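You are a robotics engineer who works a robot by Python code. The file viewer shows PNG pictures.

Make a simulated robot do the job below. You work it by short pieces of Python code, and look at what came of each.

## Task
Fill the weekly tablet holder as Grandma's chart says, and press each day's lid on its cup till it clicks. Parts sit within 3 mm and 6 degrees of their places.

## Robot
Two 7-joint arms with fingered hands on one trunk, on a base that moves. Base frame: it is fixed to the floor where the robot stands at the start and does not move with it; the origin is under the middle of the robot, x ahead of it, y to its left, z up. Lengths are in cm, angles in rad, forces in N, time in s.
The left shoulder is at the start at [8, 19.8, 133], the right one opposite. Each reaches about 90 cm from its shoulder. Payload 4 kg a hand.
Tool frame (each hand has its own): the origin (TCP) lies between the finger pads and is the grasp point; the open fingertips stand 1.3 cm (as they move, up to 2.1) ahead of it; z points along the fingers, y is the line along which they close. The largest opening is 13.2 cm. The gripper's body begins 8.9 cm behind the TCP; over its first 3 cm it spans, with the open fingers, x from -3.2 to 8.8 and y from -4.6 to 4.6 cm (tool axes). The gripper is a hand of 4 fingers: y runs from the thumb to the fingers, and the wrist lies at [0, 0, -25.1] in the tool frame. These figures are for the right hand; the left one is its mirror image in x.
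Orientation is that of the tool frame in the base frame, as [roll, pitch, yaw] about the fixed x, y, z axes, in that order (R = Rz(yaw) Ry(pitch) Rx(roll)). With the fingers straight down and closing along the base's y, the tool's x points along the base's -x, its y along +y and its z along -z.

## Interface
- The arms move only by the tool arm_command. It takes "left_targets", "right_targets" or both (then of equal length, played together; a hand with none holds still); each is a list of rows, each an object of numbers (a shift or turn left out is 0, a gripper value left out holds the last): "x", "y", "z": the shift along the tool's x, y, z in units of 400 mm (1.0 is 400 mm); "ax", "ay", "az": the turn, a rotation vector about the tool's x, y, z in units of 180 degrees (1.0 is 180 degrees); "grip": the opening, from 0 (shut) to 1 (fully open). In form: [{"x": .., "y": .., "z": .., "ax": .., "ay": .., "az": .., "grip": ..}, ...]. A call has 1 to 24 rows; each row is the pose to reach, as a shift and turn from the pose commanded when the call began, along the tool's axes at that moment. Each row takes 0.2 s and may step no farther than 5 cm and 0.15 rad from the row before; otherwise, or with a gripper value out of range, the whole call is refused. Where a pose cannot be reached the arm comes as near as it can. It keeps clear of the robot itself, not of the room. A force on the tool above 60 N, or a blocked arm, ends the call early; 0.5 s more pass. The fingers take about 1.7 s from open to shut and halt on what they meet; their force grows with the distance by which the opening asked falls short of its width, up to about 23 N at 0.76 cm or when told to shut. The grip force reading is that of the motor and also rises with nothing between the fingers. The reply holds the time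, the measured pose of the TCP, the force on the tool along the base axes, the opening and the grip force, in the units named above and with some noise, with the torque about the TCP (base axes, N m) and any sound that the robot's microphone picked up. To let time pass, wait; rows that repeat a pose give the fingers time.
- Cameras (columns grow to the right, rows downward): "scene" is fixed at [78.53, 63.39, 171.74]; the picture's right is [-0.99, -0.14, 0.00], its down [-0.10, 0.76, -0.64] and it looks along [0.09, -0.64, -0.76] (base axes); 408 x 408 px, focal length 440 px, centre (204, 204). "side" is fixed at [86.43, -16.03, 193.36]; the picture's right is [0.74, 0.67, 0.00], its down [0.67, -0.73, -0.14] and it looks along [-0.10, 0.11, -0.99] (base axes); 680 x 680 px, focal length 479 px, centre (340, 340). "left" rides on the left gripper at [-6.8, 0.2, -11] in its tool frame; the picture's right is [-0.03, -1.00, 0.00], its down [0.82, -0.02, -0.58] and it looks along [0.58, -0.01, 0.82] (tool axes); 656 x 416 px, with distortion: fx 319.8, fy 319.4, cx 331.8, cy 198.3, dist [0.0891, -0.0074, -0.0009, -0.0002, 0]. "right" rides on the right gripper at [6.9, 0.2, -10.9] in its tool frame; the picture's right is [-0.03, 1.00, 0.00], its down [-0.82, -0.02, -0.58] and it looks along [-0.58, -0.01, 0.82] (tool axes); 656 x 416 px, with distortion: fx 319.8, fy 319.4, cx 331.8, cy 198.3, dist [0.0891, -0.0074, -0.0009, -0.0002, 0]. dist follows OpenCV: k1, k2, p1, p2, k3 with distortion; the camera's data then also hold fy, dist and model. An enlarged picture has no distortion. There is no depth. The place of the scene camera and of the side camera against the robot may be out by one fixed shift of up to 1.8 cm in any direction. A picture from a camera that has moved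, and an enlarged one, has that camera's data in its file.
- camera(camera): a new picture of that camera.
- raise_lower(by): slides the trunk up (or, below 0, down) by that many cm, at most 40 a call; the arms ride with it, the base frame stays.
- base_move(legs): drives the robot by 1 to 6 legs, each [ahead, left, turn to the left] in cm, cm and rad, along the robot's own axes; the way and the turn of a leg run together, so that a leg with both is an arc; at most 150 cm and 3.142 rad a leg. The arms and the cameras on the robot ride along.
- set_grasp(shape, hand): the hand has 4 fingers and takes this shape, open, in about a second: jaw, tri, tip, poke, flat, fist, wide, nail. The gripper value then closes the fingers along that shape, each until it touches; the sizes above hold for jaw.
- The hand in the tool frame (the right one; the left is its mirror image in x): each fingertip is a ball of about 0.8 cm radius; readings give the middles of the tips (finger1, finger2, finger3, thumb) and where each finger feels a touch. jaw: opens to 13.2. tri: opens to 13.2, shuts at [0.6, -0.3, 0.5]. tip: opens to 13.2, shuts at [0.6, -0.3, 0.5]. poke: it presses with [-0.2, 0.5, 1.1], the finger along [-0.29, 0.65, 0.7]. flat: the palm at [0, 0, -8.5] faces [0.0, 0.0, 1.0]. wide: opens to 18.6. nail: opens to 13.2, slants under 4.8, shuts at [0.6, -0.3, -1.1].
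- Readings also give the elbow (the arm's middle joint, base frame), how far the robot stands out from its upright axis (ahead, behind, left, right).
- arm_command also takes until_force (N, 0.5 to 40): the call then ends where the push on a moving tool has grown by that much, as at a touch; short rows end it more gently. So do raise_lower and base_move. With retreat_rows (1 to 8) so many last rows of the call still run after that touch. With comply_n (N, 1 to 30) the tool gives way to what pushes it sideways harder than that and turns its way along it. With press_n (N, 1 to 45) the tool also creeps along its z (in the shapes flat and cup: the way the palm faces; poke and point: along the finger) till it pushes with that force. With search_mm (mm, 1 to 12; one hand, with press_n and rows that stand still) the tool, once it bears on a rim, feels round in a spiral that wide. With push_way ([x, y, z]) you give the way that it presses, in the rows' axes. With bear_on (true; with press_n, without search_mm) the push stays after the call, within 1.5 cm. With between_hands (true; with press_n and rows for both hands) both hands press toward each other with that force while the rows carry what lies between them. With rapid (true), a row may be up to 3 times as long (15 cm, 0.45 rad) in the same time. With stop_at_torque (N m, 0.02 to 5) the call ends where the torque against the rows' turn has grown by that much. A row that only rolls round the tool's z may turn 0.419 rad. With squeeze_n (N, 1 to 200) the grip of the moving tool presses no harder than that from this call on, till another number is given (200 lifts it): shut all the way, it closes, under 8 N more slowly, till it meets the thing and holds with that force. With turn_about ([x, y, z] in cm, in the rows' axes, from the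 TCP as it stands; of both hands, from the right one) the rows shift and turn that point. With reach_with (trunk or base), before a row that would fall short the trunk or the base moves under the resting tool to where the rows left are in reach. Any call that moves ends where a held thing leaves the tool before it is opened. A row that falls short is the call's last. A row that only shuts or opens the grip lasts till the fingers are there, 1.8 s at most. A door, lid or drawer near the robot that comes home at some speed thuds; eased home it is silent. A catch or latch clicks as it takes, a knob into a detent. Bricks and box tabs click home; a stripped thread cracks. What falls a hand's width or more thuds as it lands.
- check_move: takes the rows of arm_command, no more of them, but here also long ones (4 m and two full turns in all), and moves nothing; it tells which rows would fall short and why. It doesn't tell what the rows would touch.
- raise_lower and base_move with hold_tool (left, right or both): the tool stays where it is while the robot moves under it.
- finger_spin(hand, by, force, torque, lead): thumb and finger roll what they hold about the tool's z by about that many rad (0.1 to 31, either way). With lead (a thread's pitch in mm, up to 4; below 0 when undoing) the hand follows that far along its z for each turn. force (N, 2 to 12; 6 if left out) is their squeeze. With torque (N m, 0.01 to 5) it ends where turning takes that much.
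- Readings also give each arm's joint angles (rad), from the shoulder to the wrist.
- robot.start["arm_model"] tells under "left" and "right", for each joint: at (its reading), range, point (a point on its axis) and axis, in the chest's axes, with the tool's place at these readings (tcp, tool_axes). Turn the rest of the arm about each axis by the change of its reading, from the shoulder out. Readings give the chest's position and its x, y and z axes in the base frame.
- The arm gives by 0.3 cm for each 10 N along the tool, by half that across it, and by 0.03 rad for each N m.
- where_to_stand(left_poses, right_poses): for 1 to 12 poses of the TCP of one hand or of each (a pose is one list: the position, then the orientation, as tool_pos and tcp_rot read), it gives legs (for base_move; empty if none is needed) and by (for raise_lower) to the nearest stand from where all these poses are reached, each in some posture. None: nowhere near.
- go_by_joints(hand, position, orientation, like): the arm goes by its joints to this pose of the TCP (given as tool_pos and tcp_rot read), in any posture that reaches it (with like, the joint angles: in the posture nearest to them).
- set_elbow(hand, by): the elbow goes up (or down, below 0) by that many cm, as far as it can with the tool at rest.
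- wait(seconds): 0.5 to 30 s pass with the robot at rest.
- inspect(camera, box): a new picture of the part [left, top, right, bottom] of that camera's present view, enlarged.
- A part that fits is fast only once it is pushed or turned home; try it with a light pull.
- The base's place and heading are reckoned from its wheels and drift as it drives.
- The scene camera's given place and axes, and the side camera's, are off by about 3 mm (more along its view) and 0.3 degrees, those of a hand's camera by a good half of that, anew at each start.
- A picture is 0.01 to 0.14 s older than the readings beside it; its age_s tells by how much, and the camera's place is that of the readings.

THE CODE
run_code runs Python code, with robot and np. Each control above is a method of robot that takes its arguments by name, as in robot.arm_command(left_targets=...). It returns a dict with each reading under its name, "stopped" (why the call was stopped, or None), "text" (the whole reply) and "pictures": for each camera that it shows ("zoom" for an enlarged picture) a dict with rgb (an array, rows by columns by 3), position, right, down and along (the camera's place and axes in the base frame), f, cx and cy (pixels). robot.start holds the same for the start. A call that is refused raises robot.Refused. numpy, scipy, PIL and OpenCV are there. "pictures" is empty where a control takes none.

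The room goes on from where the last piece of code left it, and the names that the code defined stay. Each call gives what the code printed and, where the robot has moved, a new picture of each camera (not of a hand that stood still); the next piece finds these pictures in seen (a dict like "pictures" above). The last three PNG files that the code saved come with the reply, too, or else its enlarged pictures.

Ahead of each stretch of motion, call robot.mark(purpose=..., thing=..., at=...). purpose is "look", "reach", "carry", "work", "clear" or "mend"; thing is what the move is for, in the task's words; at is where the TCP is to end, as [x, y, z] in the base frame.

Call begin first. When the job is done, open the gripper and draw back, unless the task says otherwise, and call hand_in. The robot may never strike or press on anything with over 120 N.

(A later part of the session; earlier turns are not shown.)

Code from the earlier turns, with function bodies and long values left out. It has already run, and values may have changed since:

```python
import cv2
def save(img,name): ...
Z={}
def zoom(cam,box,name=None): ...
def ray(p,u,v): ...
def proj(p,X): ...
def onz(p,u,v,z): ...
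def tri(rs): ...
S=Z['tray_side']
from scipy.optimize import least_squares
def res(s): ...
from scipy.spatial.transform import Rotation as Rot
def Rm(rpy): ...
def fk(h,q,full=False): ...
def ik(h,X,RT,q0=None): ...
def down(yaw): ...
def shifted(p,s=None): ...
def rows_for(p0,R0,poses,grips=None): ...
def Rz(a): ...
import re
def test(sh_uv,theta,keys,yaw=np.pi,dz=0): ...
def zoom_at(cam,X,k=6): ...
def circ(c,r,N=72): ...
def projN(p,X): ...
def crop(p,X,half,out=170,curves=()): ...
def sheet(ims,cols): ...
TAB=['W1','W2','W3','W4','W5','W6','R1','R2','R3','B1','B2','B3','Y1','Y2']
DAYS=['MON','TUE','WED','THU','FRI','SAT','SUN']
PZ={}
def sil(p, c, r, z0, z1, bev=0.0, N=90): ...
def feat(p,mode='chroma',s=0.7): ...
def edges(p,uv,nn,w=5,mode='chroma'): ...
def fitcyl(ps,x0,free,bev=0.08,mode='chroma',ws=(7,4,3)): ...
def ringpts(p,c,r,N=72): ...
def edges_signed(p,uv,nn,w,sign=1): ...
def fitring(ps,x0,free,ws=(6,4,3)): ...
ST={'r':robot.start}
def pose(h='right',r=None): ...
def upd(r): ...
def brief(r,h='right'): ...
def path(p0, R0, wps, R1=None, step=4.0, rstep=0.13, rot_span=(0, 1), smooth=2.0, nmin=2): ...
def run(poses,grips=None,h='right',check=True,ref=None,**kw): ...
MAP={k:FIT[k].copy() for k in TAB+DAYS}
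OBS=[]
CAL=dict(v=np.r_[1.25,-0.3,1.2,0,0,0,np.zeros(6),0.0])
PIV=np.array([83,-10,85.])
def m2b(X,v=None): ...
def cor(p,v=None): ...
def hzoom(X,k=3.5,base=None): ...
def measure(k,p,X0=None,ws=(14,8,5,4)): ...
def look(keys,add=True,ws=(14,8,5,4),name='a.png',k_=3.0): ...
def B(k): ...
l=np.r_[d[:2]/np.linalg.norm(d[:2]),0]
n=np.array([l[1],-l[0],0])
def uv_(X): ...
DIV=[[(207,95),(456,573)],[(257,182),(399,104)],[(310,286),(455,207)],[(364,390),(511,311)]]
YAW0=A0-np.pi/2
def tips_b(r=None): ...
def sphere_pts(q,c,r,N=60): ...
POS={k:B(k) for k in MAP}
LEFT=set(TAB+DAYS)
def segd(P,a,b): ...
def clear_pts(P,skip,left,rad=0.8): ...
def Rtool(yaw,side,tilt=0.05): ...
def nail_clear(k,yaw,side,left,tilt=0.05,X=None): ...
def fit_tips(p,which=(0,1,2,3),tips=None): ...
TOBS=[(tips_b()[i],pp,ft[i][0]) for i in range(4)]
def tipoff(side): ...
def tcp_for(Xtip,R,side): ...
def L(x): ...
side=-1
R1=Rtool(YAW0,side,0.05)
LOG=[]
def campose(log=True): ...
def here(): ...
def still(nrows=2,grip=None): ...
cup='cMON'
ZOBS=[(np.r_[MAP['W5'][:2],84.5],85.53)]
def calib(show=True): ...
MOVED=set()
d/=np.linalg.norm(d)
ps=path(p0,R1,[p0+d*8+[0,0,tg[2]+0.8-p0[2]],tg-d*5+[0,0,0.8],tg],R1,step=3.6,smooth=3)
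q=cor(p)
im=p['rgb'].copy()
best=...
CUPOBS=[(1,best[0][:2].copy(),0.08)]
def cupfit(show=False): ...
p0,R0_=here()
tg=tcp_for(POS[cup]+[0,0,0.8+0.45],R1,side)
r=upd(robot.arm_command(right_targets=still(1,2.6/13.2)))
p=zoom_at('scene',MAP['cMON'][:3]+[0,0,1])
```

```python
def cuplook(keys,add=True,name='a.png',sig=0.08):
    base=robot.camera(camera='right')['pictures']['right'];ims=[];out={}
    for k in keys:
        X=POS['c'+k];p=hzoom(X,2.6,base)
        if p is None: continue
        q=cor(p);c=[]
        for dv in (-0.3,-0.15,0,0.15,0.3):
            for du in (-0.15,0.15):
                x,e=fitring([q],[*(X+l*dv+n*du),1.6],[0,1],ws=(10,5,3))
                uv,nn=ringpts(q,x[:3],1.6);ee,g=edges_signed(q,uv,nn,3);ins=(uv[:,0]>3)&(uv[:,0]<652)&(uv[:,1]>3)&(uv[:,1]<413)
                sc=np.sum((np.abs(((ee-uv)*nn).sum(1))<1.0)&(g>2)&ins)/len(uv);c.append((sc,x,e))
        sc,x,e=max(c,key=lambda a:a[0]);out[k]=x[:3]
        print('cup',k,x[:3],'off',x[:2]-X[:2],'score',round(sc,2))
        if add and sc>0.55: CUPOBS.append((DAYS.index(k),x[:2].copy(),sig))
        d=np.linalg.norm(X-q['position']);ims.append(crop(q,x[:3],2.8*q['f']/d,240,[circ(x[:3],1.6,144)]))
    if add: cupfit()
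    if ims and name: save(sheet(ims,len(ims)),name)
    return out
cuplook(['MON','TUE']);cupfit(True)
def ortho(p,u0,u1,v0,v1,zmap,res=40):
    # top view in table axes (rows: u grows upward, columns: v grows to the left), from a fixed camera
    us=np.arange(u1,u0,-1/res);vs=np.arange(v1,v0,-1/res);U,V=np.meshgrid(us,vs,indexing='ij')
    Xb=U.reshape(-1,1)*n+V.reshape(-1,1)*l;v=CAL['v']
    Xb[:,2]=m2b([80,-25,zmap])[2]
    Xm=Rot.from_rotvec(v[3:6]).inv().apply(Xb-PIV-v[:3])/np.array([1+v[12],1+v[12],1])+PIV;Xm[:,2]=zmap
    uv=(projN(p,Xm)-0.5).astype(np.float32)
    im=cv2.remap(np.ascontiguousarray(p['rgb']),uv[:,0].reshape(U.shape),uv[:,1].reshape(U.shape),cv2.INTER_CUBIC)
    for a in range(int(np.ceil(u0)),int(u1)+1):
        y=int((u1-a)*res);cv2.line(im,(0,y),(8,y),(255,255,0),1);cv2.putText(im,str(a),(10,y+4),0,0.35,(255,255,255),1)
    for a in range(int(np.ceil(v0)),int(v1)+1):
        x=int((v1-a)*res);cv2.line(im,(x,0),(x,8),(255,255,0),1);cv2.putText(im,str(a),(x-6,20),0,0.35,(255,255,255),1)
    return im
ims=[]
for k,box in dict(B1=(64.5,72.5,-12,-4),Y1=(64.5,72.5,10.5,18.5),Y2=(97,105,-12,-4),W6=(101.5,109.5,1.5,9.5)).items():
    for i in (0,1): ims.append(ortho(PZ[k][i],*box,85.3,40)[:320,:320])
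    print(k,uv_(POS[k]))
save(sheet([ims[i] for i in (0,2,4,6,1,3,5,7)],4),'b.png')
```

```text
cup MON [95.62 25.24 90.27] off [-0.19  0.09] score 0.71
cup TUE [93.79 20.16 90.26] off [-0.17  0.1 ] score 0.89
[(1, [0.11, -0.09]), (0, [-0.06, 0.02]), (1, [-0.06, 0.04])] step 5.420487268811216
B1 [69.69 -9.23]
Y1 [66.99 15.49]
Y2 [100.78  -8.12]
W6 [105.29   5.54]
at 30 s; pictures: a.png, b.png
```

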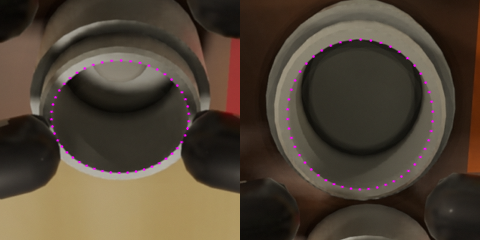

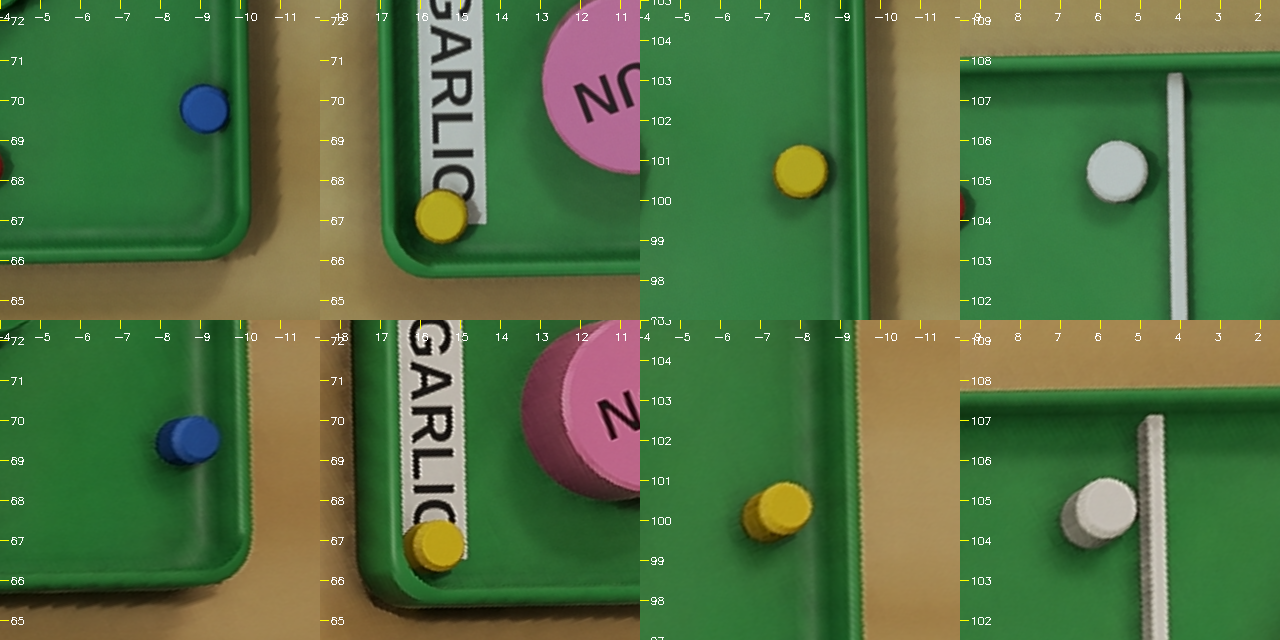

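```python
p=zoom('right',[140,95,320,265],'b');p2=zoom('right',[345,95,525,265],'c')
pz=zoom_at('scene',MAP['cMON'][:3]+[0,0,2.5],k=5); save(cv2.resize(pz['rgb'],None,fx=2,fy=2,interpolation=cv2.INTER_CUBIC),'a.png')
g=lambda a:(255*(a/255.)**0.6).astype(np.uint8)
save(g(p['rgb']),'b.png');save(g(p2['rgb']),'c.png');print(ST['r']['right_fingertips'])
```

```text
[[1.85, 2.1, -1.11], [-1.78, 2.12, -1.14], [-1.83, -2.06, -1.12], [1.79, -2.21, -1.1]]
at 30 s; pictures: a.png, b.png, c.png
```

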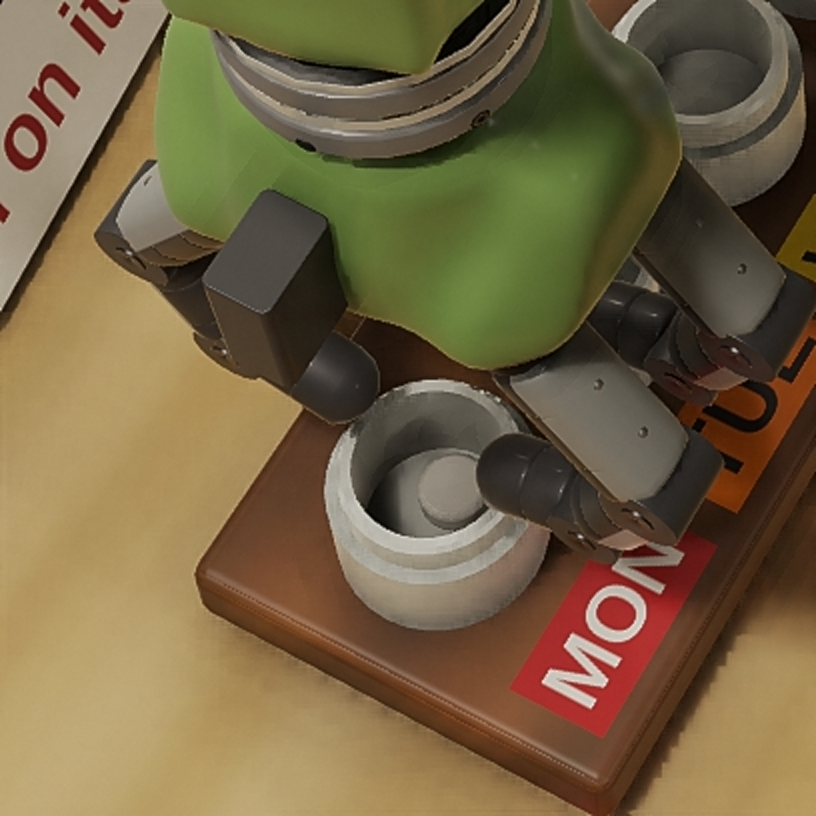

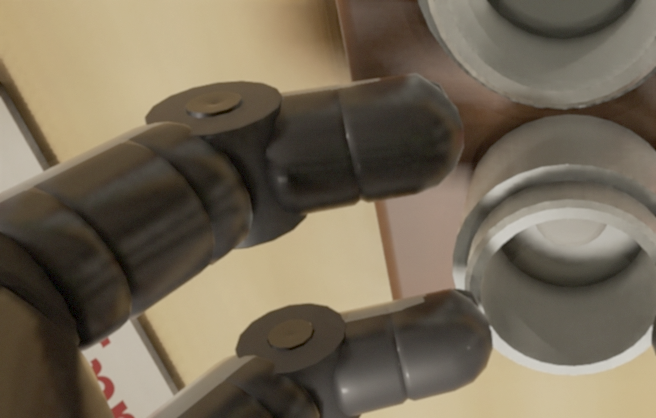

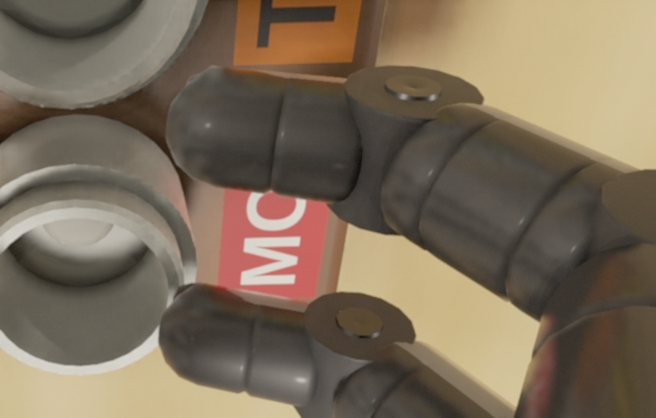

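```python
pc,Rc=campose(False)
def toolray(p,uv):
    o,d=ray(cor(p),*uv);return Rc.T@(o-pc),Rc.T@d
def onx(p,uv,x):
    o,d=toolray(p,uv);return o+d*(x-o[0])/d[0]
for c in (0.8,0.9,1.0,1.1):
    print(c,onx(Z['b'],(214,103),1.8+c),onx(Z['b'],(291,334),-1.8+c),onx(Z['c'],(413,87),1.8+c),onx(Z['c'],(359,322),-1.8+c))
print('balls',onx(Z['b'],(403,133),1.8),onx(Z['b'],(442,341),-1.8),onx(Z['c'],(228,127),1.8),onx(Z['c'],(210,335),-1.8))
print('disc',onx(Z['b'],(237,350),-1.8+.85),onx(Z['b'],(345,322),-1.8+.85),onx(Z['c'],(305,312),-1.8+.85),onx(Z['c'],(414,335),-1.8+.85))
# scene view of the caps on the other side
o_,d_=ray(pz,583/2,540/2);o_=m2b(o_);o_=Rc.T@(o_-pc);d_=Rc.T@d_
for uv in [(583,540),(220,350),(510,472),(338,380),(637,515),(130,253)]:
    o_,d_=ray(pz,uv[0]/2,uv[1]/2);o_=Rc.T@(m2b(o_)-pc);d_=Rc.T@d_;x=-1.8 if uv in [(510,472),(338,380)] else -2.75
    print(uv,o_+d_*(x-o_[0])/d_[0])
```

```text
0.8 [ 2.6  -4.58 -1.2 ] [-1.   -4.27 -1.66] [ 2.6   4.41 -1.25] [-1.    4.23 -1.65]
0.9 [ 2.7  -4.47 -1.43] [-0.9  -4.22 -1.78] [ 2.7   4.31 -1.48] [-0.9   4.18 -1.77]
1.0 [ 2.8  -4.36 -1.66] [-0.8  -4.16 -1.9 ] [ 2.8   4.21 -1.7 ] [-0.8   4.13 -1.89]
1.1 [ 2.9  -4.24 -1.88] [-0.7  -4.1  -2.01] [ 2.9   4.11 -1.93] [-0.7   4.08 -2.  ]
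balls [ 1.8  -2.33 -0.6 ] [-1.8  -2.16 -0.98] [ 1.8   2.19 -0.65] [-1.8   2.14 -0.97]
disc [-0.95 -4.95 -2.06] [-0.95 -3.49 -1.46] [-0.95  3.46 -1.45] [-0.95  4.92 -2.03]
(583, 540) [-2.75  4.31 -2.18]
(220, 350) [-2.75 -4.13 -2.35]
(510, 472) [-1.8   1.9  -0.83]
(338, 380) [-1.8  -2.14 -1.05]
(637, 515) [-2.75  5.81 -5.1 ]
(130, 253) [-2.75 -5.69 -5.25]
at 30 s; pictures: none, as the robot has not moved
```

```python
def UV(u,v): return u*n+v*l
vr=lambda u:-10.04+0.017*(u-70); vl=lambda u:16.8+0.017*(u-67); un=lambda v:65.82-0.017*(v-14); uf=lambda v:107.95-0.017*(v-5); vd=lambda u:4.02+0.017*(u-104.5)
RIMb=[[UV(66.2,vr(66.2)),UV(108.2,vr(108.2))],[UV(65.8,vl(65.8)),UV(107.7,vl(107.7))],[UV(un(-10),-10),UV(un(16.8),16.8)],[UV(uf(-9.4),-9.4),UV(uf(17.5),17.5)]]
DIVb=[[UV(66.3,vd(66.3)),UV(107.7,vd(107.7))]]+[[m2b(onz(S,*a,84.8)) for a in s] for s in DIV[1:]]
def clear_pts(P,skip,left,rad=0.8):
    best=(9,None);h=P[:,2]
    def upd_(dxy,top,name,rnd=0.0):
        nonlocal best
        dxy=dxy+rnd;top=top-rnd
        d=np.where(dxy>0,np.hypot(dxy,np.clip(h-top,0,None)),np.maximum(dxy,h-top))-rad-rnd
        if d.min()<best[0]: best=(d.min(),name)
    for k in left:
        if k!=skip: upd_(np.linalg.norm(P[:,:2]-POS[k][:2],axis=1)-MAP[k][3],MAP[k][4],k,0.05)
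    for s in DIVb: upd_(segd(P,*s)-0.2,0.28,'div')
    for s in RIMb: upd_(segd(P,*s)-0.21,0.82,'rim',0.1)
    return best
LINK=np.array([[0,0],[0.5,0.25],[1,0.5],[1.5,0.75],[2.05,1.0],[2.4,1.7],[2.8,2.5]])
def nail_clear(k,yaw,side,left,tilt=0.05,X=None,m=0.3,off=(0,0)):
    R=Rtool(yaw,side,tilt);w=MAP[k][3]+m+0.8;P=[]
    for sx in (side,-side):
        for sy in (1,-1):
            for y in np.linspace(w,0.7 if sx!=side else w-0.6,3):
                P.append(np.c_[np.full(len(LINK),(sx-side)*1.8+off[0]),sy*(y+LINK[:,0])+off[1],-LINK[:,1]])
    X=POS[k] if X is None else X
    P=np.vstack(P)@R.T+np.r_[X[:2],0.8+0.5*tilt];return clear_pts(P,k,left)
def options(k,left,top=4):
    o=[]
    for dy in range(-100,101,10):
        for sd in (1,-1):
            for tilt in (0.05,0.12,0.2):
                c,nm=nail_clear(k,YAW0+np.radians(dy),sd,left,tilt)
                o.append((min(c,0.35)-abs(dy)*0.0012-(tilt-0.05)*1.0,round(c,2),nm,dy,sd,tilt))
    o.sort(key=lambda a:-a[0]);return [a[1:] for a in o[:top]]
for k in TAB:
    if k in LEFT: print(k,uv_(POS[k]),options(k,LEFT,3),'| lids only',options(k,set(DAYS),1))
```

```text
W1 [77.92 -8.47] [(np.float64(0.13), 'SAT', 0, -1, 0.05), (np.float64(0.05), 'rim', -10, -1, 0.05), (np.float64(0.1), 'SAT', 0, -1, 0.12)] | lids only [(np.float64(0.13), 'SAT', 0, -1, 0.05)]
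W2 [82.17  1.72] [(np.float64(0.17), 'div', 30, -1, 0.05), (np.float64(0.19), 'div', 30, -1, 0.12), (np.float64(0.17), 'W3', 30, 1, 0.12)] | lids only [(np.float64(0.88), 'SAT', 0, -1, 0.05)]
W3 [85.39  1.84] [(np.float64(0.08), 'div', -30, -1, 0.05), (np.float64(0.15), 'div', 30, 1, 0.12), (np.float64(0.15), 'div', 30, -1, 0.12)] | lids only [(np.float64(0.51), 'FRI', 0, -1, 0.05)]
W4 [79.21  6.21] [(np.float64(0.39), 'R2', 0, -1, 0.2), (np.float64(0.45), 'R2', -10, -1, 0.2), (np.float64(0.36), 'R2', 10, -1, 0.2)] | lids only [(np.float64(0.44), 'div', 0, -1, 0.12)]
W6 [105.29   5.54] [(np.float64(-0.25), 'div', -40, -1, 0.05), (np.float64(-0.26), 'R3', 40, 1, 0.05), (np.float64(-0.25), 'div', 50, 1, 0.05)] | lids only [(np.float64(-0.24), 'div', 40, 1, 0.05)]
R1 [68.25 -3.54] [(np.float64(0.45), 'rim', -90, -1, 0.05), (np.float64(0.45), 'rim', 90, 1, 0.05), (np.float64(0.52), 'rim', -90, -1, 0.12)] | lids only [(np.float64(0.45), 'rim', -90, -1, 0.05)]
R2 [78.2   1.87] [(np.float64(0.25), 'W2', -10, 1, 0.2), (np.float64(0.26), 'W4', -20, 1, 0.2), (np.float64(0.25), 'W4', 10, 1, 0.2)] | lids only [(np.float64(0.74), 'div', 0, 1, 0.05)]
R3 [104.41   9.97] [(np.float64(0.55), 'rim', -50, -1, 0.05), (np.float64(0.49), 'rim', 50, 1, 0.05), (np.float64(0.69), 'W6', -60, -1, 0.05)] | lids only [(np.float64(0.55), 'rim', -50, -1, 0.05)]
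B1 [69.69 -9.23] [(np.float64(-0.22), 'rim', 0, 1, 0.05), (np.float64(-0.22), 'rim', 0, -1, 0.05), (np.float64(-0.21), 'rim', 0, 1, 0.12)] | lids only [(np.float64(-0.22), 'rim', 0, 1, 0.05)]
B2 [96.92  6.34] [(np.float64(0.37), 'div', 0, -1, 0.05), (np.float64(0.55), 'div', 0, -1, 0.12), (np.float64(0.38), 'div', 10, -1, 0.12)] | lids only [(np.float64(0.37), 'div', 0, -1, 0.05)]
B3 [88.58 14.56] [(np.float64(0.56), 'div', 0, -1, 0.05), (np.float64(0.58), 'div', -10, -1, 0.05), (np.float64(0.63), 'div', -20, -1, 0.05)] | lids only [(np.float64(0.56), 'div', 0, -1, 0.05)]
Y1 [66.99 15.49] [(np.float64(-0.79), 'rim', 0, 1, 0.05), (np.float64(-0.79), 'rim', -10, 1, 0.05), (np.float64(-0.79), 'rim', 10, 1, 0.05)] | lids only [(np.float64(-0.79), 'rim', 0, 1, 0.05)]
Y2 [100.78  -8.12] [(np.float64(0.36), 'rim', 0, -1, 0.05), (np.float64(0.31), 'WED', 0, 1, 0.05), (np.float64(0.36), 'rim', 0, -1, 0.12)] | lids only [(np.float64(0.36), 'rim', 0, -1, 0.05)]
at 30 s; pictures: none, as the robot has not moved
```

```python
FZ=[(POS['W5'][:2].copy(),85.53)]
def floor_at(X):
    A=[np.array([0,1,0])/0.004,np.array([0,0,1])/0.004];b=[0,0]
    for xy,z in FZ: A.append(np.r_[1,xy-X[:2]]/0.07);b.append(z/0.07)
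    return np.linalg.lstsq(np.array(A),np.array(b),rcond=None)[0][0]
def touches(r=None):
    r=r or ST['r'];t=r.get('right_touch');return t
def ntouch(idx,r=None):
    t=touches(r)
    if not t: return 0
    return sum(1 for i in idx if isinstance(t[i],(list,tuple,np.ndarray)) and len(t[i])==3)
def see(k,ztop,X0=None,ws=(22,12,6,4),kz=3.0):
    X=np.r_[(POS[k] if X0 is None else X0)[:2],ztop];p=hzoom(X,kz);x,e,q=measure(k,p,X,ws=ws)
    d=np.linalg.norm(X-q['position'])
    im=crop(q,x[:3],max(x[3]*1.5,2.0)*q['f']/d,260,[sil(q,x[:2],x[3],x[2]-x[4],x[2],.08)[2]])
    return x[:3],e,(255*(im/255.)**0.75).astype(np.uint8)
def view(side=None):
    s=CUR['side'] if side is None else side
    p=zoom('right',[246,175,416,283] if s<0 else [236,85,426,205]);return cv2.resize((255*(p['rgb']/255.)**0.75).astype(np.uint8),(410,260))
CUR={};IMS=[]
def flush(name='a.png'):
    if not IMS: return
    rows=[];cur=[]
    for im in IMS:
        if sum(i.shape[1] for i in cur)+im.shape[1]>1350: rows.append(cur);cur=[]
        cur.append(im)
    rows.append(cur);W=max(sum(i.shape[1] for i in r_) for r_ in rows)
    save(np.vstack([np.pad(np.hstack(r_),((0,0),(0,W-sum(i.shape[1] for i in r_)),(0,0))) for r_ in rows]),name);IMS.clear()
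NAME={'W':'calcium tablet','R':'iron tablet','B':'zinc tablet','Y':'garlic tablet'}
FULL=dict(MON='Monday',TUE='Tuesday',WED='Wednesday',THU='Thursday',FRI='Friday',SAT='Saturday',SUN='Sunday')
def q(r): 
    t=touches(r);print('  t',r['clock'],r['right_tool_pos'],'F',r.get('right_mean force',r['right_wrist_force']),'w',r['right_grip_width'],'touch',t,'stop',r['stopped'],*[s for s in r['text'].split('\n') if re.search('sound|heard|click|thud|short',s)])
def approach(k,dy,side,tilt,m=0.35,off=(0,0),hover=1.9,opening=None):
    R=Rtool(YAW0+np.radians(dy),side,tilt);w=opening or 2*(MAP[k][3]+m)
    CUR.update(k=k,side=side,R=R,tilt=tilt,off=np.r_[off,0.],w=w)
    p0,R0_=here();fz=floor_at(POS[k])
    tg=tcp_for(np.r_[POS[k][:2],fz+0.8+hover],R,side)+R@CUR['off']
    robot.mark(purpose='reach',thing=NAME[k[0]],at=L(tg-[0,0,hover]))
    d=tg-p0;d[2]=0;D=np.linalg.norm(d);d/=D
    if p0[2]>89.5:
        zc=max(92.3,p0[2]); v0=p0@l; frac=np.clip((v0-18.5)/max(v0-tg@l,1e-3),0.15,0.8)
        wps=[p0+d*1.0+[0,0,zc-p0[2]],np.r_[(p0+d*D*frac)[:2],zc],tg-d*min(3,D*0.1)+[0,0,1.0],tg]
    else: wps=[tg]
    ps=path(p0,R0_,wps,R,step=4.4,smooth=1.5,rot_span=(0.12,0.95))
    r=run(ps,[w/13.2]*len(ps) if len(ps)<6 else [None]*3+[w/13.2]*(len(ps)-3),ref=(p0,R0_));q(r)
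    X,e,im=see(k,fz+MAP[k][4]);IMS.append(im);print('  seen',k,X,'off',X[:2]-POS[k][:2],'res',round(e,2))
    CUR['X']=X;return np.linalg.norm(X[:2]-POS[k][:2]),e
def stand(nrows=5):
    side=CUR['side'];idx=(0,3) if side>0 else (1,2)
    for i in range(3):
        r=upd(robot.arm_command(right_targets=still(nrows if i==0 else 3),press_n=3));q(r)
        if touches(r) and r['right_wrist_force'][2]>1.0: break
    pc,Rc=campose();k=CUR['k']
    fz=(pc+Rc@np.array([side*2.3,0,-0.31]))[2]
    X,e,im=see(k,fz+MAP[k][4],CUR['X'],ws=(14,6,4));IMS.append(im)
    rel=Rc.T@(X-[0,0,MAP[k][4]/2]-pc)-tipoff(side)
    print('  floor',round(fz,2),'expected',round(floor_at(X),2),'tablet against the pinch',rel,'res',round(e,2))
    ok=ntouch(idx)>=1 and ntouch([i for i in range(4) if i not in idx])==0
    if ok and abs(fz-floor_at(X))<0.3: FZ.append((X[:2].copy(),(fz+(pose()[0]+pose()[1]@np.array([side*2.3,0,-0.31]))[2])/2))
    CUR['rel']=rel;return ok,rel
def descend(gap=0.3):
    pc,Rc=campose();R=CUR['R'];X=CUR['X']
    tg=tcp_for(np.r_[X[:2],floor_at(X)+0.8+0.5*CUR['tilt']+gap],R,CUR['side'])+R@CUR['off']
    # the nails' edge lies 0.8 cm ahead of the tips' middles: put the edge over the tablet
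    tg[:2]-=(R@np.array([0,0,0.55]))[:2]
    mid=np.r_[tg[:2],0.4*tg[2]+0.6*pc[2]]
    r=run([(mid,R),(0.3*mid+0.7*tg,R),(tg,R)],ref=(pc,Rc));q(r)
    return stand()
def shut():
    r=upd(robot.arm_command(right_targets=still(1,0),press_n=3,squeeze_n=5));q(r);IMS.append(view())
    side=CUR['side'];return ntouch((0,3) if side>0 else (1,2))==2
def carry(day,dy=None):
    k=CUR['k'];side=CUR['side'];R=CUR['R'];p0,R0_=here()
    R2=R if dy is None else Rtool(YAW0+np.radians(dy),side,CUR['tilt'])
    tg=tcp_for(POS['c'+day]+[0,0,0.8+0.6],R2,side);tg[:2]-=(R2@np.array([0,0,0.6]))[:2]
    robot.mark(purpose='carry',thing=f"{NAME[k[0]]} to {FULL[day]}'s cup",at=L(tg))
    lift=[(p0+[0,0,0.8*i],R) for i in (1,2)];p1=lift[-1][0]
    d=tg-p1;d[2]=0;D=np.linalg.norm(d);d/=D;zc=tg[2]+1.9
    ps=path(p1,R,[p1+[0,0,2.2],p1+d*min(7,D*0.4)+[0,0,zc-p1[2]],np.r_[tg[:2]-d[:2]*1.0,zc],tg],R2,step=4.2,smooth=1.2,rot_span=(0.1,0.9))
    ps=lift+ps
    r=run(ps,ref=(p0,R0_));q(r);CUR.update(R=R2,day=day,tg=tg);LEFT.discard(k)
    IMS.append(view())
    held=ntouch((0,3) if side>0 else (1,2))==2 and not r['stopped']
    pc,Rc=here();err=(pc-tg);print('  held',held,'pose error',err,'rows',len(ps))
    return held and np.linalg.norm(err[:2])<0.45
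DONE={d:[] for d in DAYS};DONE['MON'].append('W5')
def release():
    k=CUR['k'];robot.mark(purpose='clear',thing=NAME[k[0]],at=L(CUR['tg']))
    r=upd(robot.arm_command(right_targets=still(1,(2*MAP[k][3]+0.7)/13.2)));q(r);DONE[CUR['day']].append(k)
    IMS.append(view())
d,e=approach('B2',0,-1,0.08)
if d<0.5: print(descend())
flush()
```

```text
t 34.2 [92.73, -28.84, 87.12] F [0.1, 0.3, -0.2] w 1.89 touch None stop None
  seen B2 [ 93.24 -26.74  85.99] off [-0.07  0.22] res 0.31
  t 35.8 [92.61, -28.47, 85.43] F [0.2, 0.9, -0.5] w 1.89 touch None stop None
  t 37.1 [92.58, -28.49, 85.34] F [-0.29, 0.04, 1.68] w 1.93 touch [None, [-2.24, 1.28, -0.36], [-2.28, -1.2, -0.44], None] stop None
  floor 85.63 expected 85.53 tablet against the pinch [0.02 0.04 0.6 ] res 0.31
(True, array([0.02, 0.04, 0.6 ]))
at 37 s; pictures: scene, right, side, a.png
```

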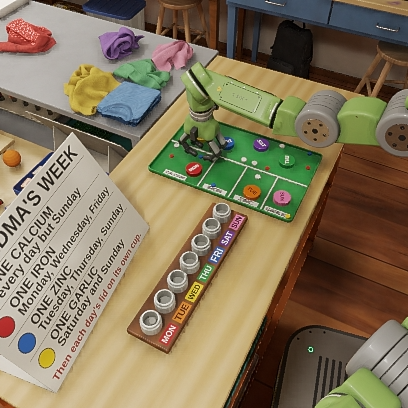

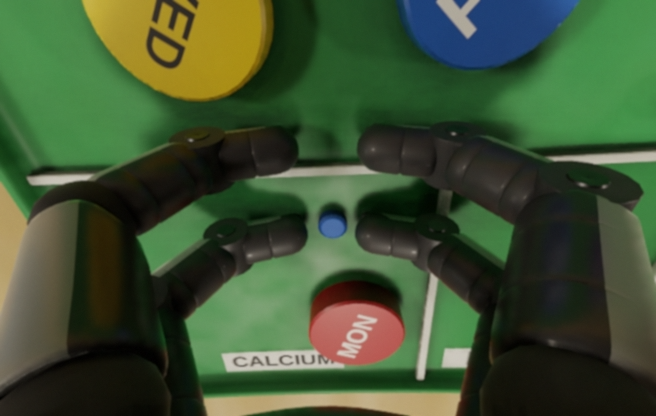

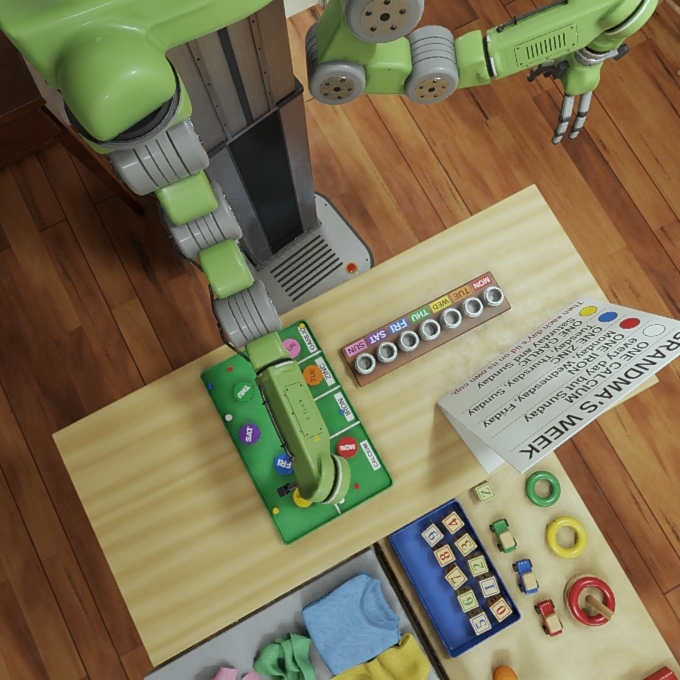

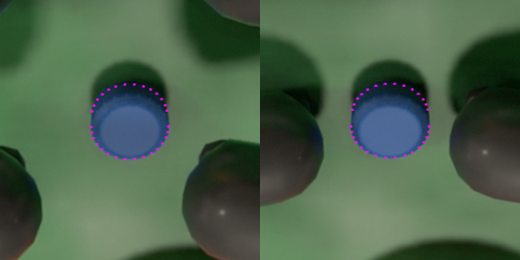

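```python
if shut():
    if carry('TUE'):
        release(); cuplook(['TUE','WED'],name='b.png')
flush()
```

```text
t 38.6 [92.69, -28.49, 85.26] F [0.7, 0.3, 1.9] w 0.33 touch [None, [-1.78, 0.72, -0.87], [-1.79, -0.68, -0.85], None] stop None
  t 43.5 [93.08, 18.27, 90.54] F [0.0, 0.0, -0.1] w 0.26 touch [None, [-1.7, 0.58, -0.56], [-1.61, -0.46, -0.69], None] stop None
  held True pose error [-0.05 -0.08 -0.12] rows 19
  t 44.4 [93.18, 18.25, 90.63] F [-0.06, 0.05, 0.29] w 1.7 touch None stop None
cup TUE [93.94 20.07 90.26] off [ 0.09 -0.04] score 0.29
cup WED [92.13 15.03 90.26] off [0.12 0.02] score 0.43
at 44 s; pictures: scene, right, side, b.png, a.png
```

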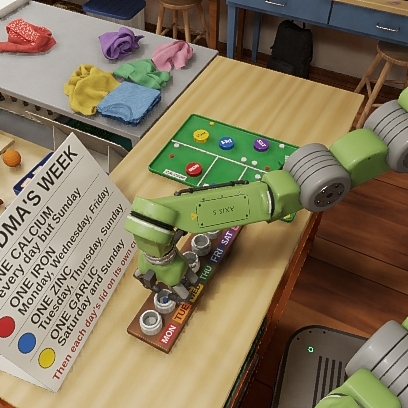

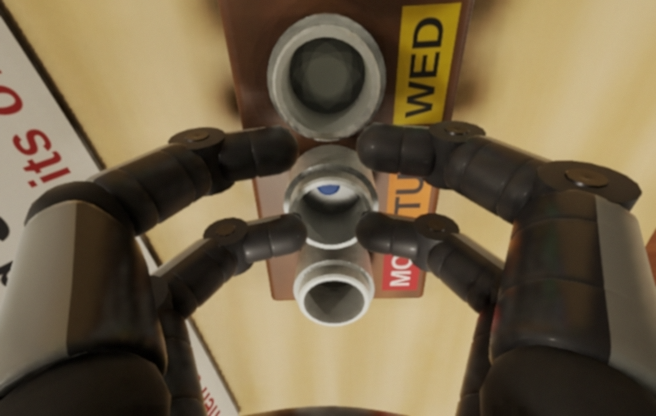

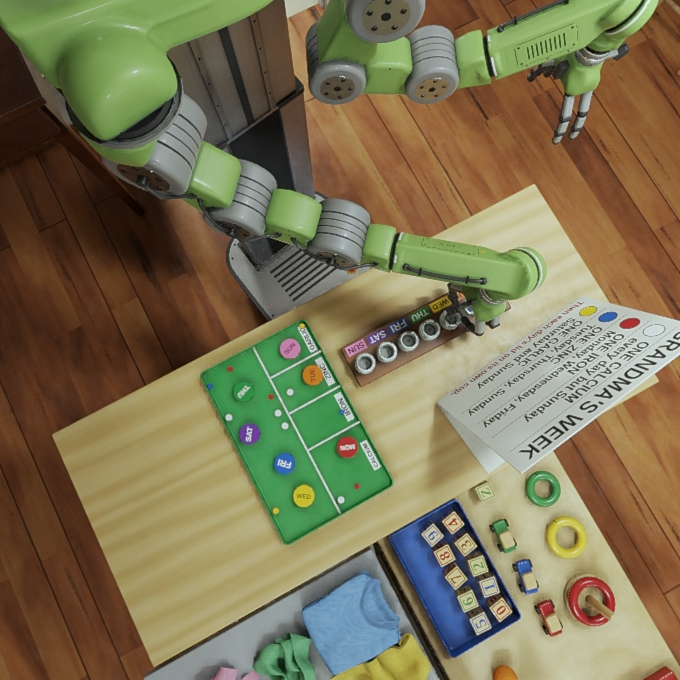

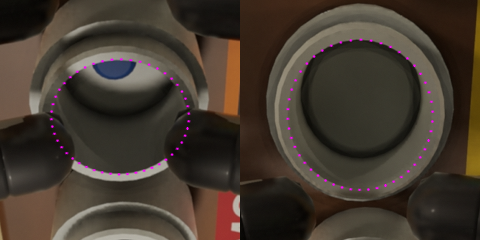

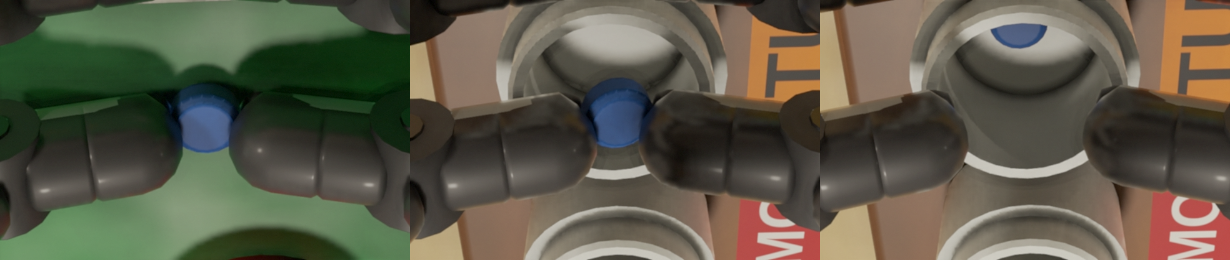

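```python
CUPZ=[]
def cuplook(keys,add=True,name=None,sig=0.08):
    base=robot.camera(camera='right')['pictures']['right'];out={}
    for k in keys:
        X=POS['c'+k];p=hzoom(X,2.6,base)
        if p is None: continue
        q_=cor(p);c=[]
        for dv in (-0.25,0,0.25):
            for du in (-0.12,0.12):
                x,e=fitring([q_],[*(X+l*dv+n*du),1.6],[0,1],ws=(10,5))
                x,e=fitring([q_],x,[0,1,2],ws=(5,3,3))
                uv,nn=ringpts(q_,x[:3],1.6);ee,g=edges_signed(q_,uv,nn,3);ins=(uv[:,0]>3)&(uv[:,0]<652)&(uv[:,1]>3)&(uv[:,1]<413)
                sc=np.sum((np.abs(((ee-uv)*nn).sum(1))<0.8)&(g>2)&ins)/len(uv);c.append((sc,x,e))
        sc,x,e=max(c,key=lambda a:a[0]);out[k]=(x[:3],sc)
        print('  cup',k,x[:3],'off',x[:3]-X,'score',round(sc,2))
        if add and sc>0.7: CUPOBS.append((DAYS.index(k),x[:2].copy(),sig));CUPZ.append((DAYS.index(k),x[2]))
        d=np.linalg.norm(X-q_['position'])
        if name: IMS.append(crop(q_,x[:3],2.8*q_['f']/d,260,[circ(x[:3],1.6,144)]))
    if add: cupfit()
    return out
cuplook(['TUE','WED','MON'])
def job(k,day,dy,side,tilt,dy2=None,m=0.35,off=(0,0),xtol=0.25):
    print(k,'->',day)
    d,e=approach(k,dy,side,tilt,m,off)
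    if d>0.55 or e>1.0: print('STOP at hover');return False
    ok,rel=descend()
    if not ok or abs(rel[0]+off[0])>xtol or abs(rel[1]+off[1])>0.3: print('STOP at floor');return False
    if not shut(): print('STOP at shut');return False
    if not carry(day,dy2): print('STOP at cup');return False
    release();i=DAYS.index(day);cuplook(DAYS[max(i-1,0):i+2]);return True
ok=job('R3','MON',-50,-1,0.06,dy2=-25);flush('a.png')
if ok: ok=job('B3','THU',0,-1,0.06);flush('b.png')
```

```text
cup TUE [94.01 20.16 90.1 ] off [ 0.16  0.05 -0.16] score 0.51
  cup WED [92.15 15.04 90.13] off [ 0.14  0.03 -0.13] score 0.75
  cup MON [95.87 25.31 90.08] off [ 0.19  0.09 -0.18] score 1.0
R3 -> MON
  t 47.9 [99.83, -26.83, 86.83] F [1.2, 0.2, -0.6] w 1.76 touch None stop None
  seen R3 [101.29 -26.01  86.  ] off [-0.29  0.08] res 0.42
  t 48.8 [99.81, -26.63, 86.23] F [-1.1, -0.9, 11.0] w 1.98 touch [[1.58, 1.57, -0.48], None, None, [2.16, -1.25, -0.46]] stop None
  t 50.2 [99.66, -26.6, 86.44] F [-0.73, -0.38, 6.34] w 1.76 touch [[1.37, 1.15, -0.28], None, None, [2.23, -1.19, -0.22]] stop None
  floor 86.75 expected 85.54 tablet against the pinch [ 0.12 -0.02  0.6 ] res 1.23
STOP at floor
at 50 s; pictures: scene, right, side, a.png
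```

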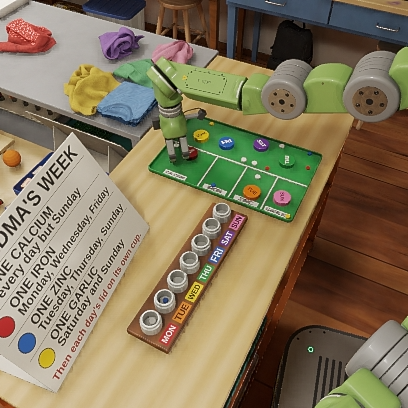

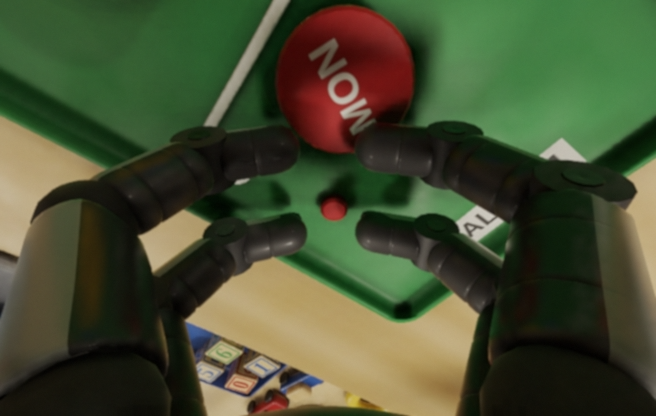

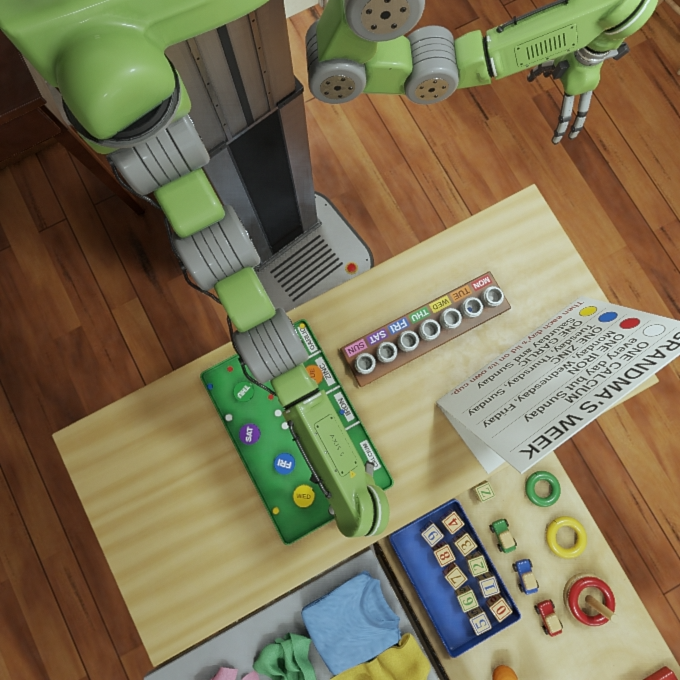

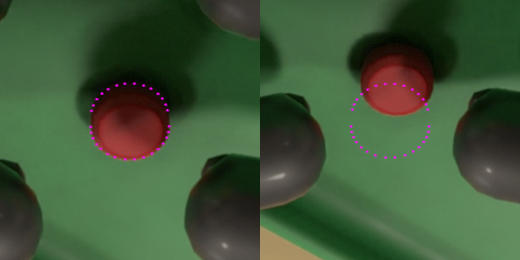

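```python
print(ST['r']['text']);print(here(),LOG[-6:])
p=zoom_at('scene',[95,-26,85.5]);save(cv2.resize(p['rgb'],None,fx=2,fy=2,interpolation=cv2.INTER_CUBIC),'a.png')
zoom('side',[185,315,415,550],'b')
base=robot.camera(camera='right')['pictures']['right']
X=onz(cor(base),345,80,86.85);print('MON lid',X,uv_(X),'was',uv_(POS['MON']))
zoom('right',[150,0,500,222],'c')
```

```text
clock: 50.2
left_tool_pos: [77.45, 60.53, 101.1]
left_tcp_rot: [3.141, -0.002, -2.103]
left_wrist_force: [0.8, 0.0, 1.1]
left_mean force: [-0.09, -0.07, 0.08]
left_torque: [0.02, 0.0, 0.0]
left_grip_width: 13.17
left_finger_force: 0.1
left_shape: jaw
left_fingertips: [[-1.85, 7.51, 0.48], [1.85, 7.46, 0.51], [1.8, -7.38, 0.45], [-1.75, -7.32, 0.43]]
left_joint angles: [0.979, -0.414, 1.6, 0.871, 1.852, 2.854, -2.642]
left_elbow: [57.81, 39.32, 114.97]
right_tool_pos: [99.66, -26.6, 86.44]
right_tcp_rot: [-3.139, -0.063, -2.788]
right_wrist_force: [-0.6, -0.4, 4.2]
right_mean force: [-0.73, -0.38, 6.34]
right_torque: [0.02, 0.1, 0.03]
right_grip_width: 1.76
right_finger_force: 0.1
right_shape: nail
right_fingertips: [[1.83, 1.67, -1.09], [-1.81, 1.7, -1.08], [-1.77, -1.71, -1.04], [1.76, -1.71, -1.04]]
right_touch: [[1.37, 1.15, -0.28], -, -, [2.23, -1.19, -0.22]]
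right_joint angles: [0.168, 0.902, 0.12, 0.476, 2.505, 1.871, 0.297]
right_elbow: [72.48, -16.24, 117.48]
right joints allow a turn about the tool's z of: [2.618, -3.316]
trunk travel left (down, up): [-74.1, 9.9]
robot x, y, heading: [39.91, 13.73, -0.156]
stands out: [73.1, 27.5, 61.3, 37.7]
chest position: [40.14, 13.79, 133.57]
chest axes: [[0.9874, -0.1583, -0.0018], [0.1583, 0.9874, -0.0006], [0.0019, 0.0003, 1.0]]
(array([ 99.68, -26.56,  86.53]), array([[-0.94, -0.35, -0.06],
       [-0.35,  0.94, -0.02],
       [ 0.06, -0.  , -1.  ]])) [(38.6, array([-0.04,  0.08, -0.15]), array([ 0., -0., -0.])), (43.5, array([-0.1 , -0.12, -0.08]), array([ 0.,  0., -0.])), (44.4, array([-0.08, -0.08, -0.02]), array([ 0.,  0., -0.])), (47.9, array([ 0.01,  0.04, -0.24]), array([-0., -0., -0.])), (50.2, array([-0.04,  0.05, -0.14]), array([-0., -0., -0.])), (50.2, array([-0.04,  0.05, -0.14]), array([-0., -0., -0.]))]
MON lid [ 95.82 -27.35  86.85] [99.41  6.82] was [95.95 12.08]
at 50 s; pictures: a.png, b.png, c.png
```

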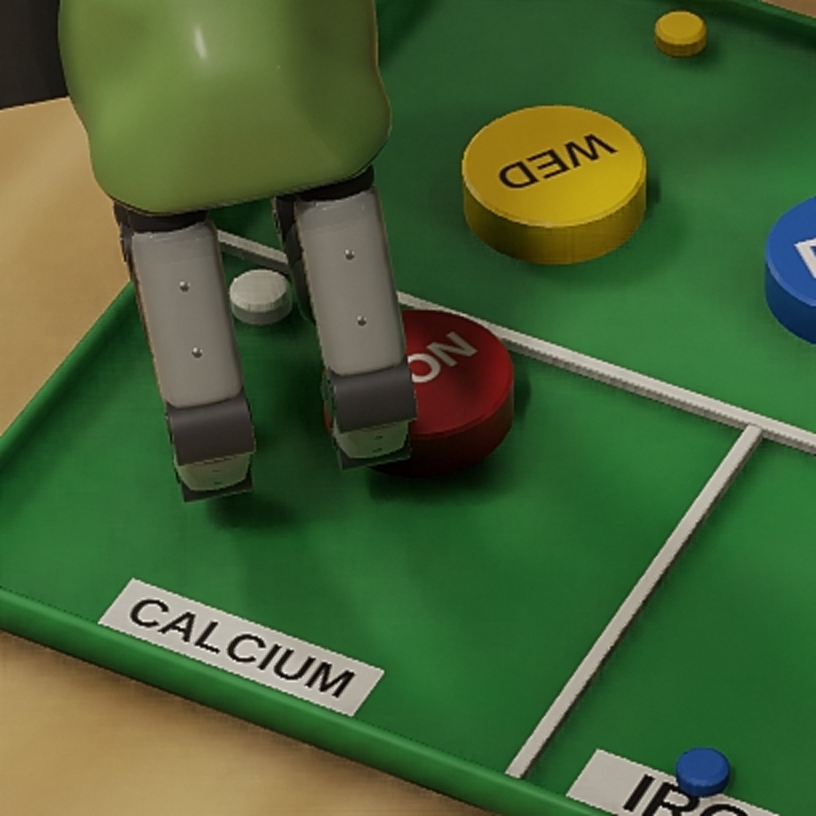

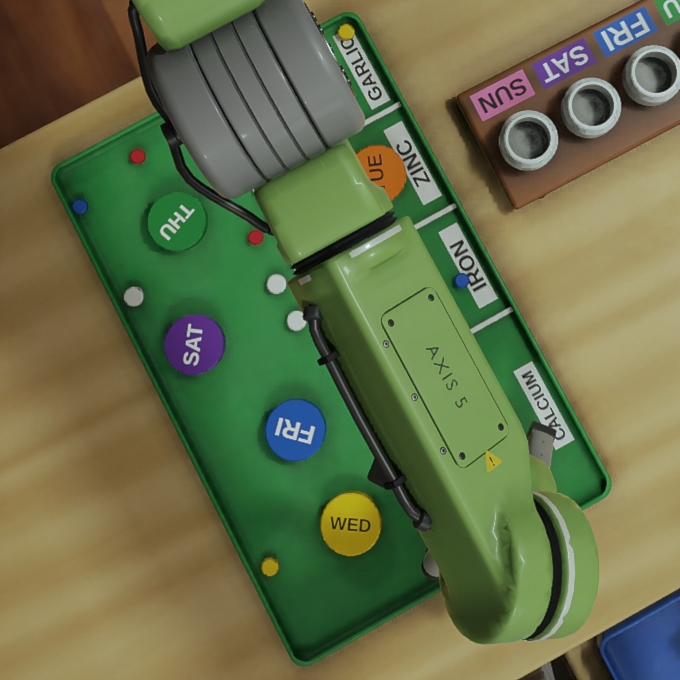

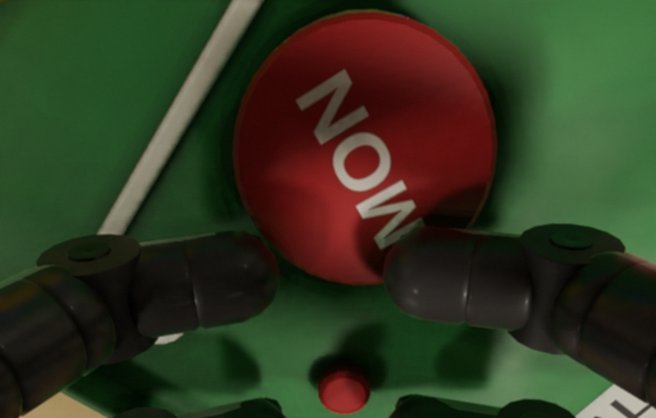

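```python
p0=np.array([93.18,18.25,90.63]);R0_=Rtool(YAW0,-1,0.08);R=CUR['R'];side=-1
tg=tcp_for(np.r_[POS['R3'][:2],85.54+0.8+1.9],R,side);print(tg)
d=tg-p0;d[2]=0;D=np.linalg.norm(d);d/=D
zc=92.3; v0=p0@l; frac=np.clip((v0-18.5)/max(v0-tg@l,1e-3),0.15,0.8)
wps=[p0+d*1.0+[0,0,zc-p0[2]],np.r_[(p0+d*D*frac)[:2],zc],tg-d*min(3,D*0.1)+[0,0,1.0],tg]
ps=path(p0,R0_,wps,R,step=4.4,smooth=1.5,rot_span=(0.12,0.95))
for p_,R_ in ps:
    T=np.array([p_+R_@np.array([sx*1.8,sy*1.7,-0.31]) for sx in (1,-1) for sy in (1,-1)])
    print(p_,'nail z',T[:,2].min().round(2),'to lid',np.linalg.norm(T[:,:2]-POS['MON'][:2],axis=1),'r',np.hypot(p_[0]-44.5,p_[1]+6.7).round(1))
for t,a,b in LOG: print(t,a,np.round(b*1000,1))
```

```text
[ 99.84 -26.73  87.25]
[93.22 17.96 91.11] nail z 91.27 to lid [38.25 36.95 41.54 40.34] r 54.6
[93.41 16.69 92.14] nail z 92.31 to lid [36.97 35.68 40.26 39.07] r 54.2
[93.82 13.94 92.3 ] nail z 92.47 to lid [34.27 32.9  37.52 36.28] r 53.5
[94.39 10.1  92.3 ] nail z 92.47 to lid [30.56 29.01 33.72 32.31] r 52.6
[95.    5.95 92.3 ] nail z 92.47 to lid [26.58 24.82 29.61 28.05] r 52.1
[95.62  1.8  92.3 ] nail z 92.47 to lid [22.59 20.67 25.51 23.82] r 51.8
[96.23 -2.35 92.3 ] nail z 92.48 to lid [18.62 16.56 21.44 19.67] r 51.9
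[96.85 -6.51 92.3 ] nail z 92.48 to lid [14.66 12.52 17.41 15.64] r 52.3
[ 97.46 -10.66  92.3 ] nail z 92.48 to lid [10.74  8.62 13.48 11.87] r 53.1
[ 98.07 -14.81  92.28] nail z 92.47 to lid [6.89 5.18 9.82 8.7 ] r 54.2
[ 98.65 -18.67  90.84] nail z 91.03 to lid [3.64 3.66 7.03 7.04] r 55.5
[ 99.15 -22.1   89.1 ] nail z 89.29 to lid [2.47 5.09 5.87 7.37] r 56.8
[ 99.53 -24.63  87.97] nail z 88.17 to lid [3.82 7.02 6.33 8.65] r 57.9
[ 99.76 -26.2   87.43] nail z 87.63 to lid [5.09 8.39 7.09 9.73] r 58.6
[ 99.84 -26.73  87.25] nail z 87.45 to lid [ 5.56  8.88  7.38 10.12] r 58.9
12.1 [-0.   -0.05  0.04] [ 0.1 -1.4  0.9]
15.9 [ 0.06 -0.04  0.01] [-1.8 -0.7  0.1]
19.0 [ 0.09  0.11 -0.06] [ 0.  -0.8 -3. ]
20.9 [-0.12  0.04 -0.17] [-1.   2.2 -1.9]
23.4 [-0.12  0.1  -0.19] [-3.4 -2.5  0.9]
28.3 [-0.03 -0.03 -0.12] [-3.8 -2.3 -1.4]
28.3 [-0.03 -0.03 -0.12] [-3.8 -2.3 -1.4]
30.3 [-0.16  0.17 -0.22] [ 1.3 -2.8 -0.9]
34.2 [-0.18 -0.02 -0.07] [-0.2 -1.8 -3.6]
37.1 [-0.05 -0.1  -0.16] [-0.6 -3.2 -1.9]
38.6 [-0.04  0.08 -0.15] [ 0.6 -3.  -2.6]
43.5 [-0.1  -0.12 -0.08] [ 0.   0.  -1.3]
44.4 [-0.08 -0.08 -0.02] [ 0.1  0.1 -1.1]
47.9 [ 0.01  0.04 -0.24] [-0.6 -1.9 -0.1]
50.2 [-0.04  0.05 -0.14] [-0.3 -3.1 -1.4]
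50.2 [-0.04  0.05 -0.14] [-0.3 -3.1 -1.4]
at 50 s; pictures: none, as the robot has not moved
```

```python
IMS.clear()
x,e,im=see('MON',86.85,X0=X,ws=(20,10,5),kz=1.8);IMS.append(im);print(x,uv_(x),e)
POS['MON']=x.copy();MOVED.add('MON')
for k in ('W6','R3'):
    p=zoom_at('scene',MAP[k][:3]);print(k,projN(p,[MAP[k][:3]]));IMS.append(np.vstack([np.hstack([crop(PZ[k][1],MAP[k][:3],65,260),crop(p,MAP[k][:3],65,260)])]))
x,e,im=see('R3',86.0,X0=CUR['X']);IMS.append(im);print(x,uv_(x),e);POS['R3']=x.copy();MOVED.add('R3')
flush()
print(options('R3',LEFT,10));print(options('W6',LEFT-{'R3'},4))
```

```text
[ 96.1  -27.27  86.85] [99.65  6.99] 0.7570927282518701
W6 [[202.98 201.75]]
R3 [[202.22 205.25]]
[101.31 -25.84  86.  ] [104.06  10.11] 0.5094477586070963
[(np.float64(0.29), 'rim', -20, 1, 0.2), (np.float64(0.09), 'rim', 0, 1, 0.05), (np.float64(0.15), 'rim', -10, 1, 0.12), (np.float64(0.11), 'rim', 0, 1, 0.12), (np.float64(0.18), 'rim', -10, 1, 0.2), (np.float64(0.14), 'rim', 0, 1, 0.2), (np.float64(-0.04), 'rim', -10, 1, 0.05), (np.float64(-0.0), 'rim', -20, 1, 0.12), (np.float64(0.09), 'rim', -30, 1, 0.2), (np.float64(-0.03), 'MON', 10, -1, 0.2)]
[(np.float64(-0.29), 'rim', -30, -1, 0.05), (np.float64(-0.21), 'div', -40, -1, 0.12), (np.float64(-0.25), 'div', 90, -1, 0.05), (np.float64(-0.26), 'div', -90, 1, 0.05)]
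at 50 s; pictures: a.png
```

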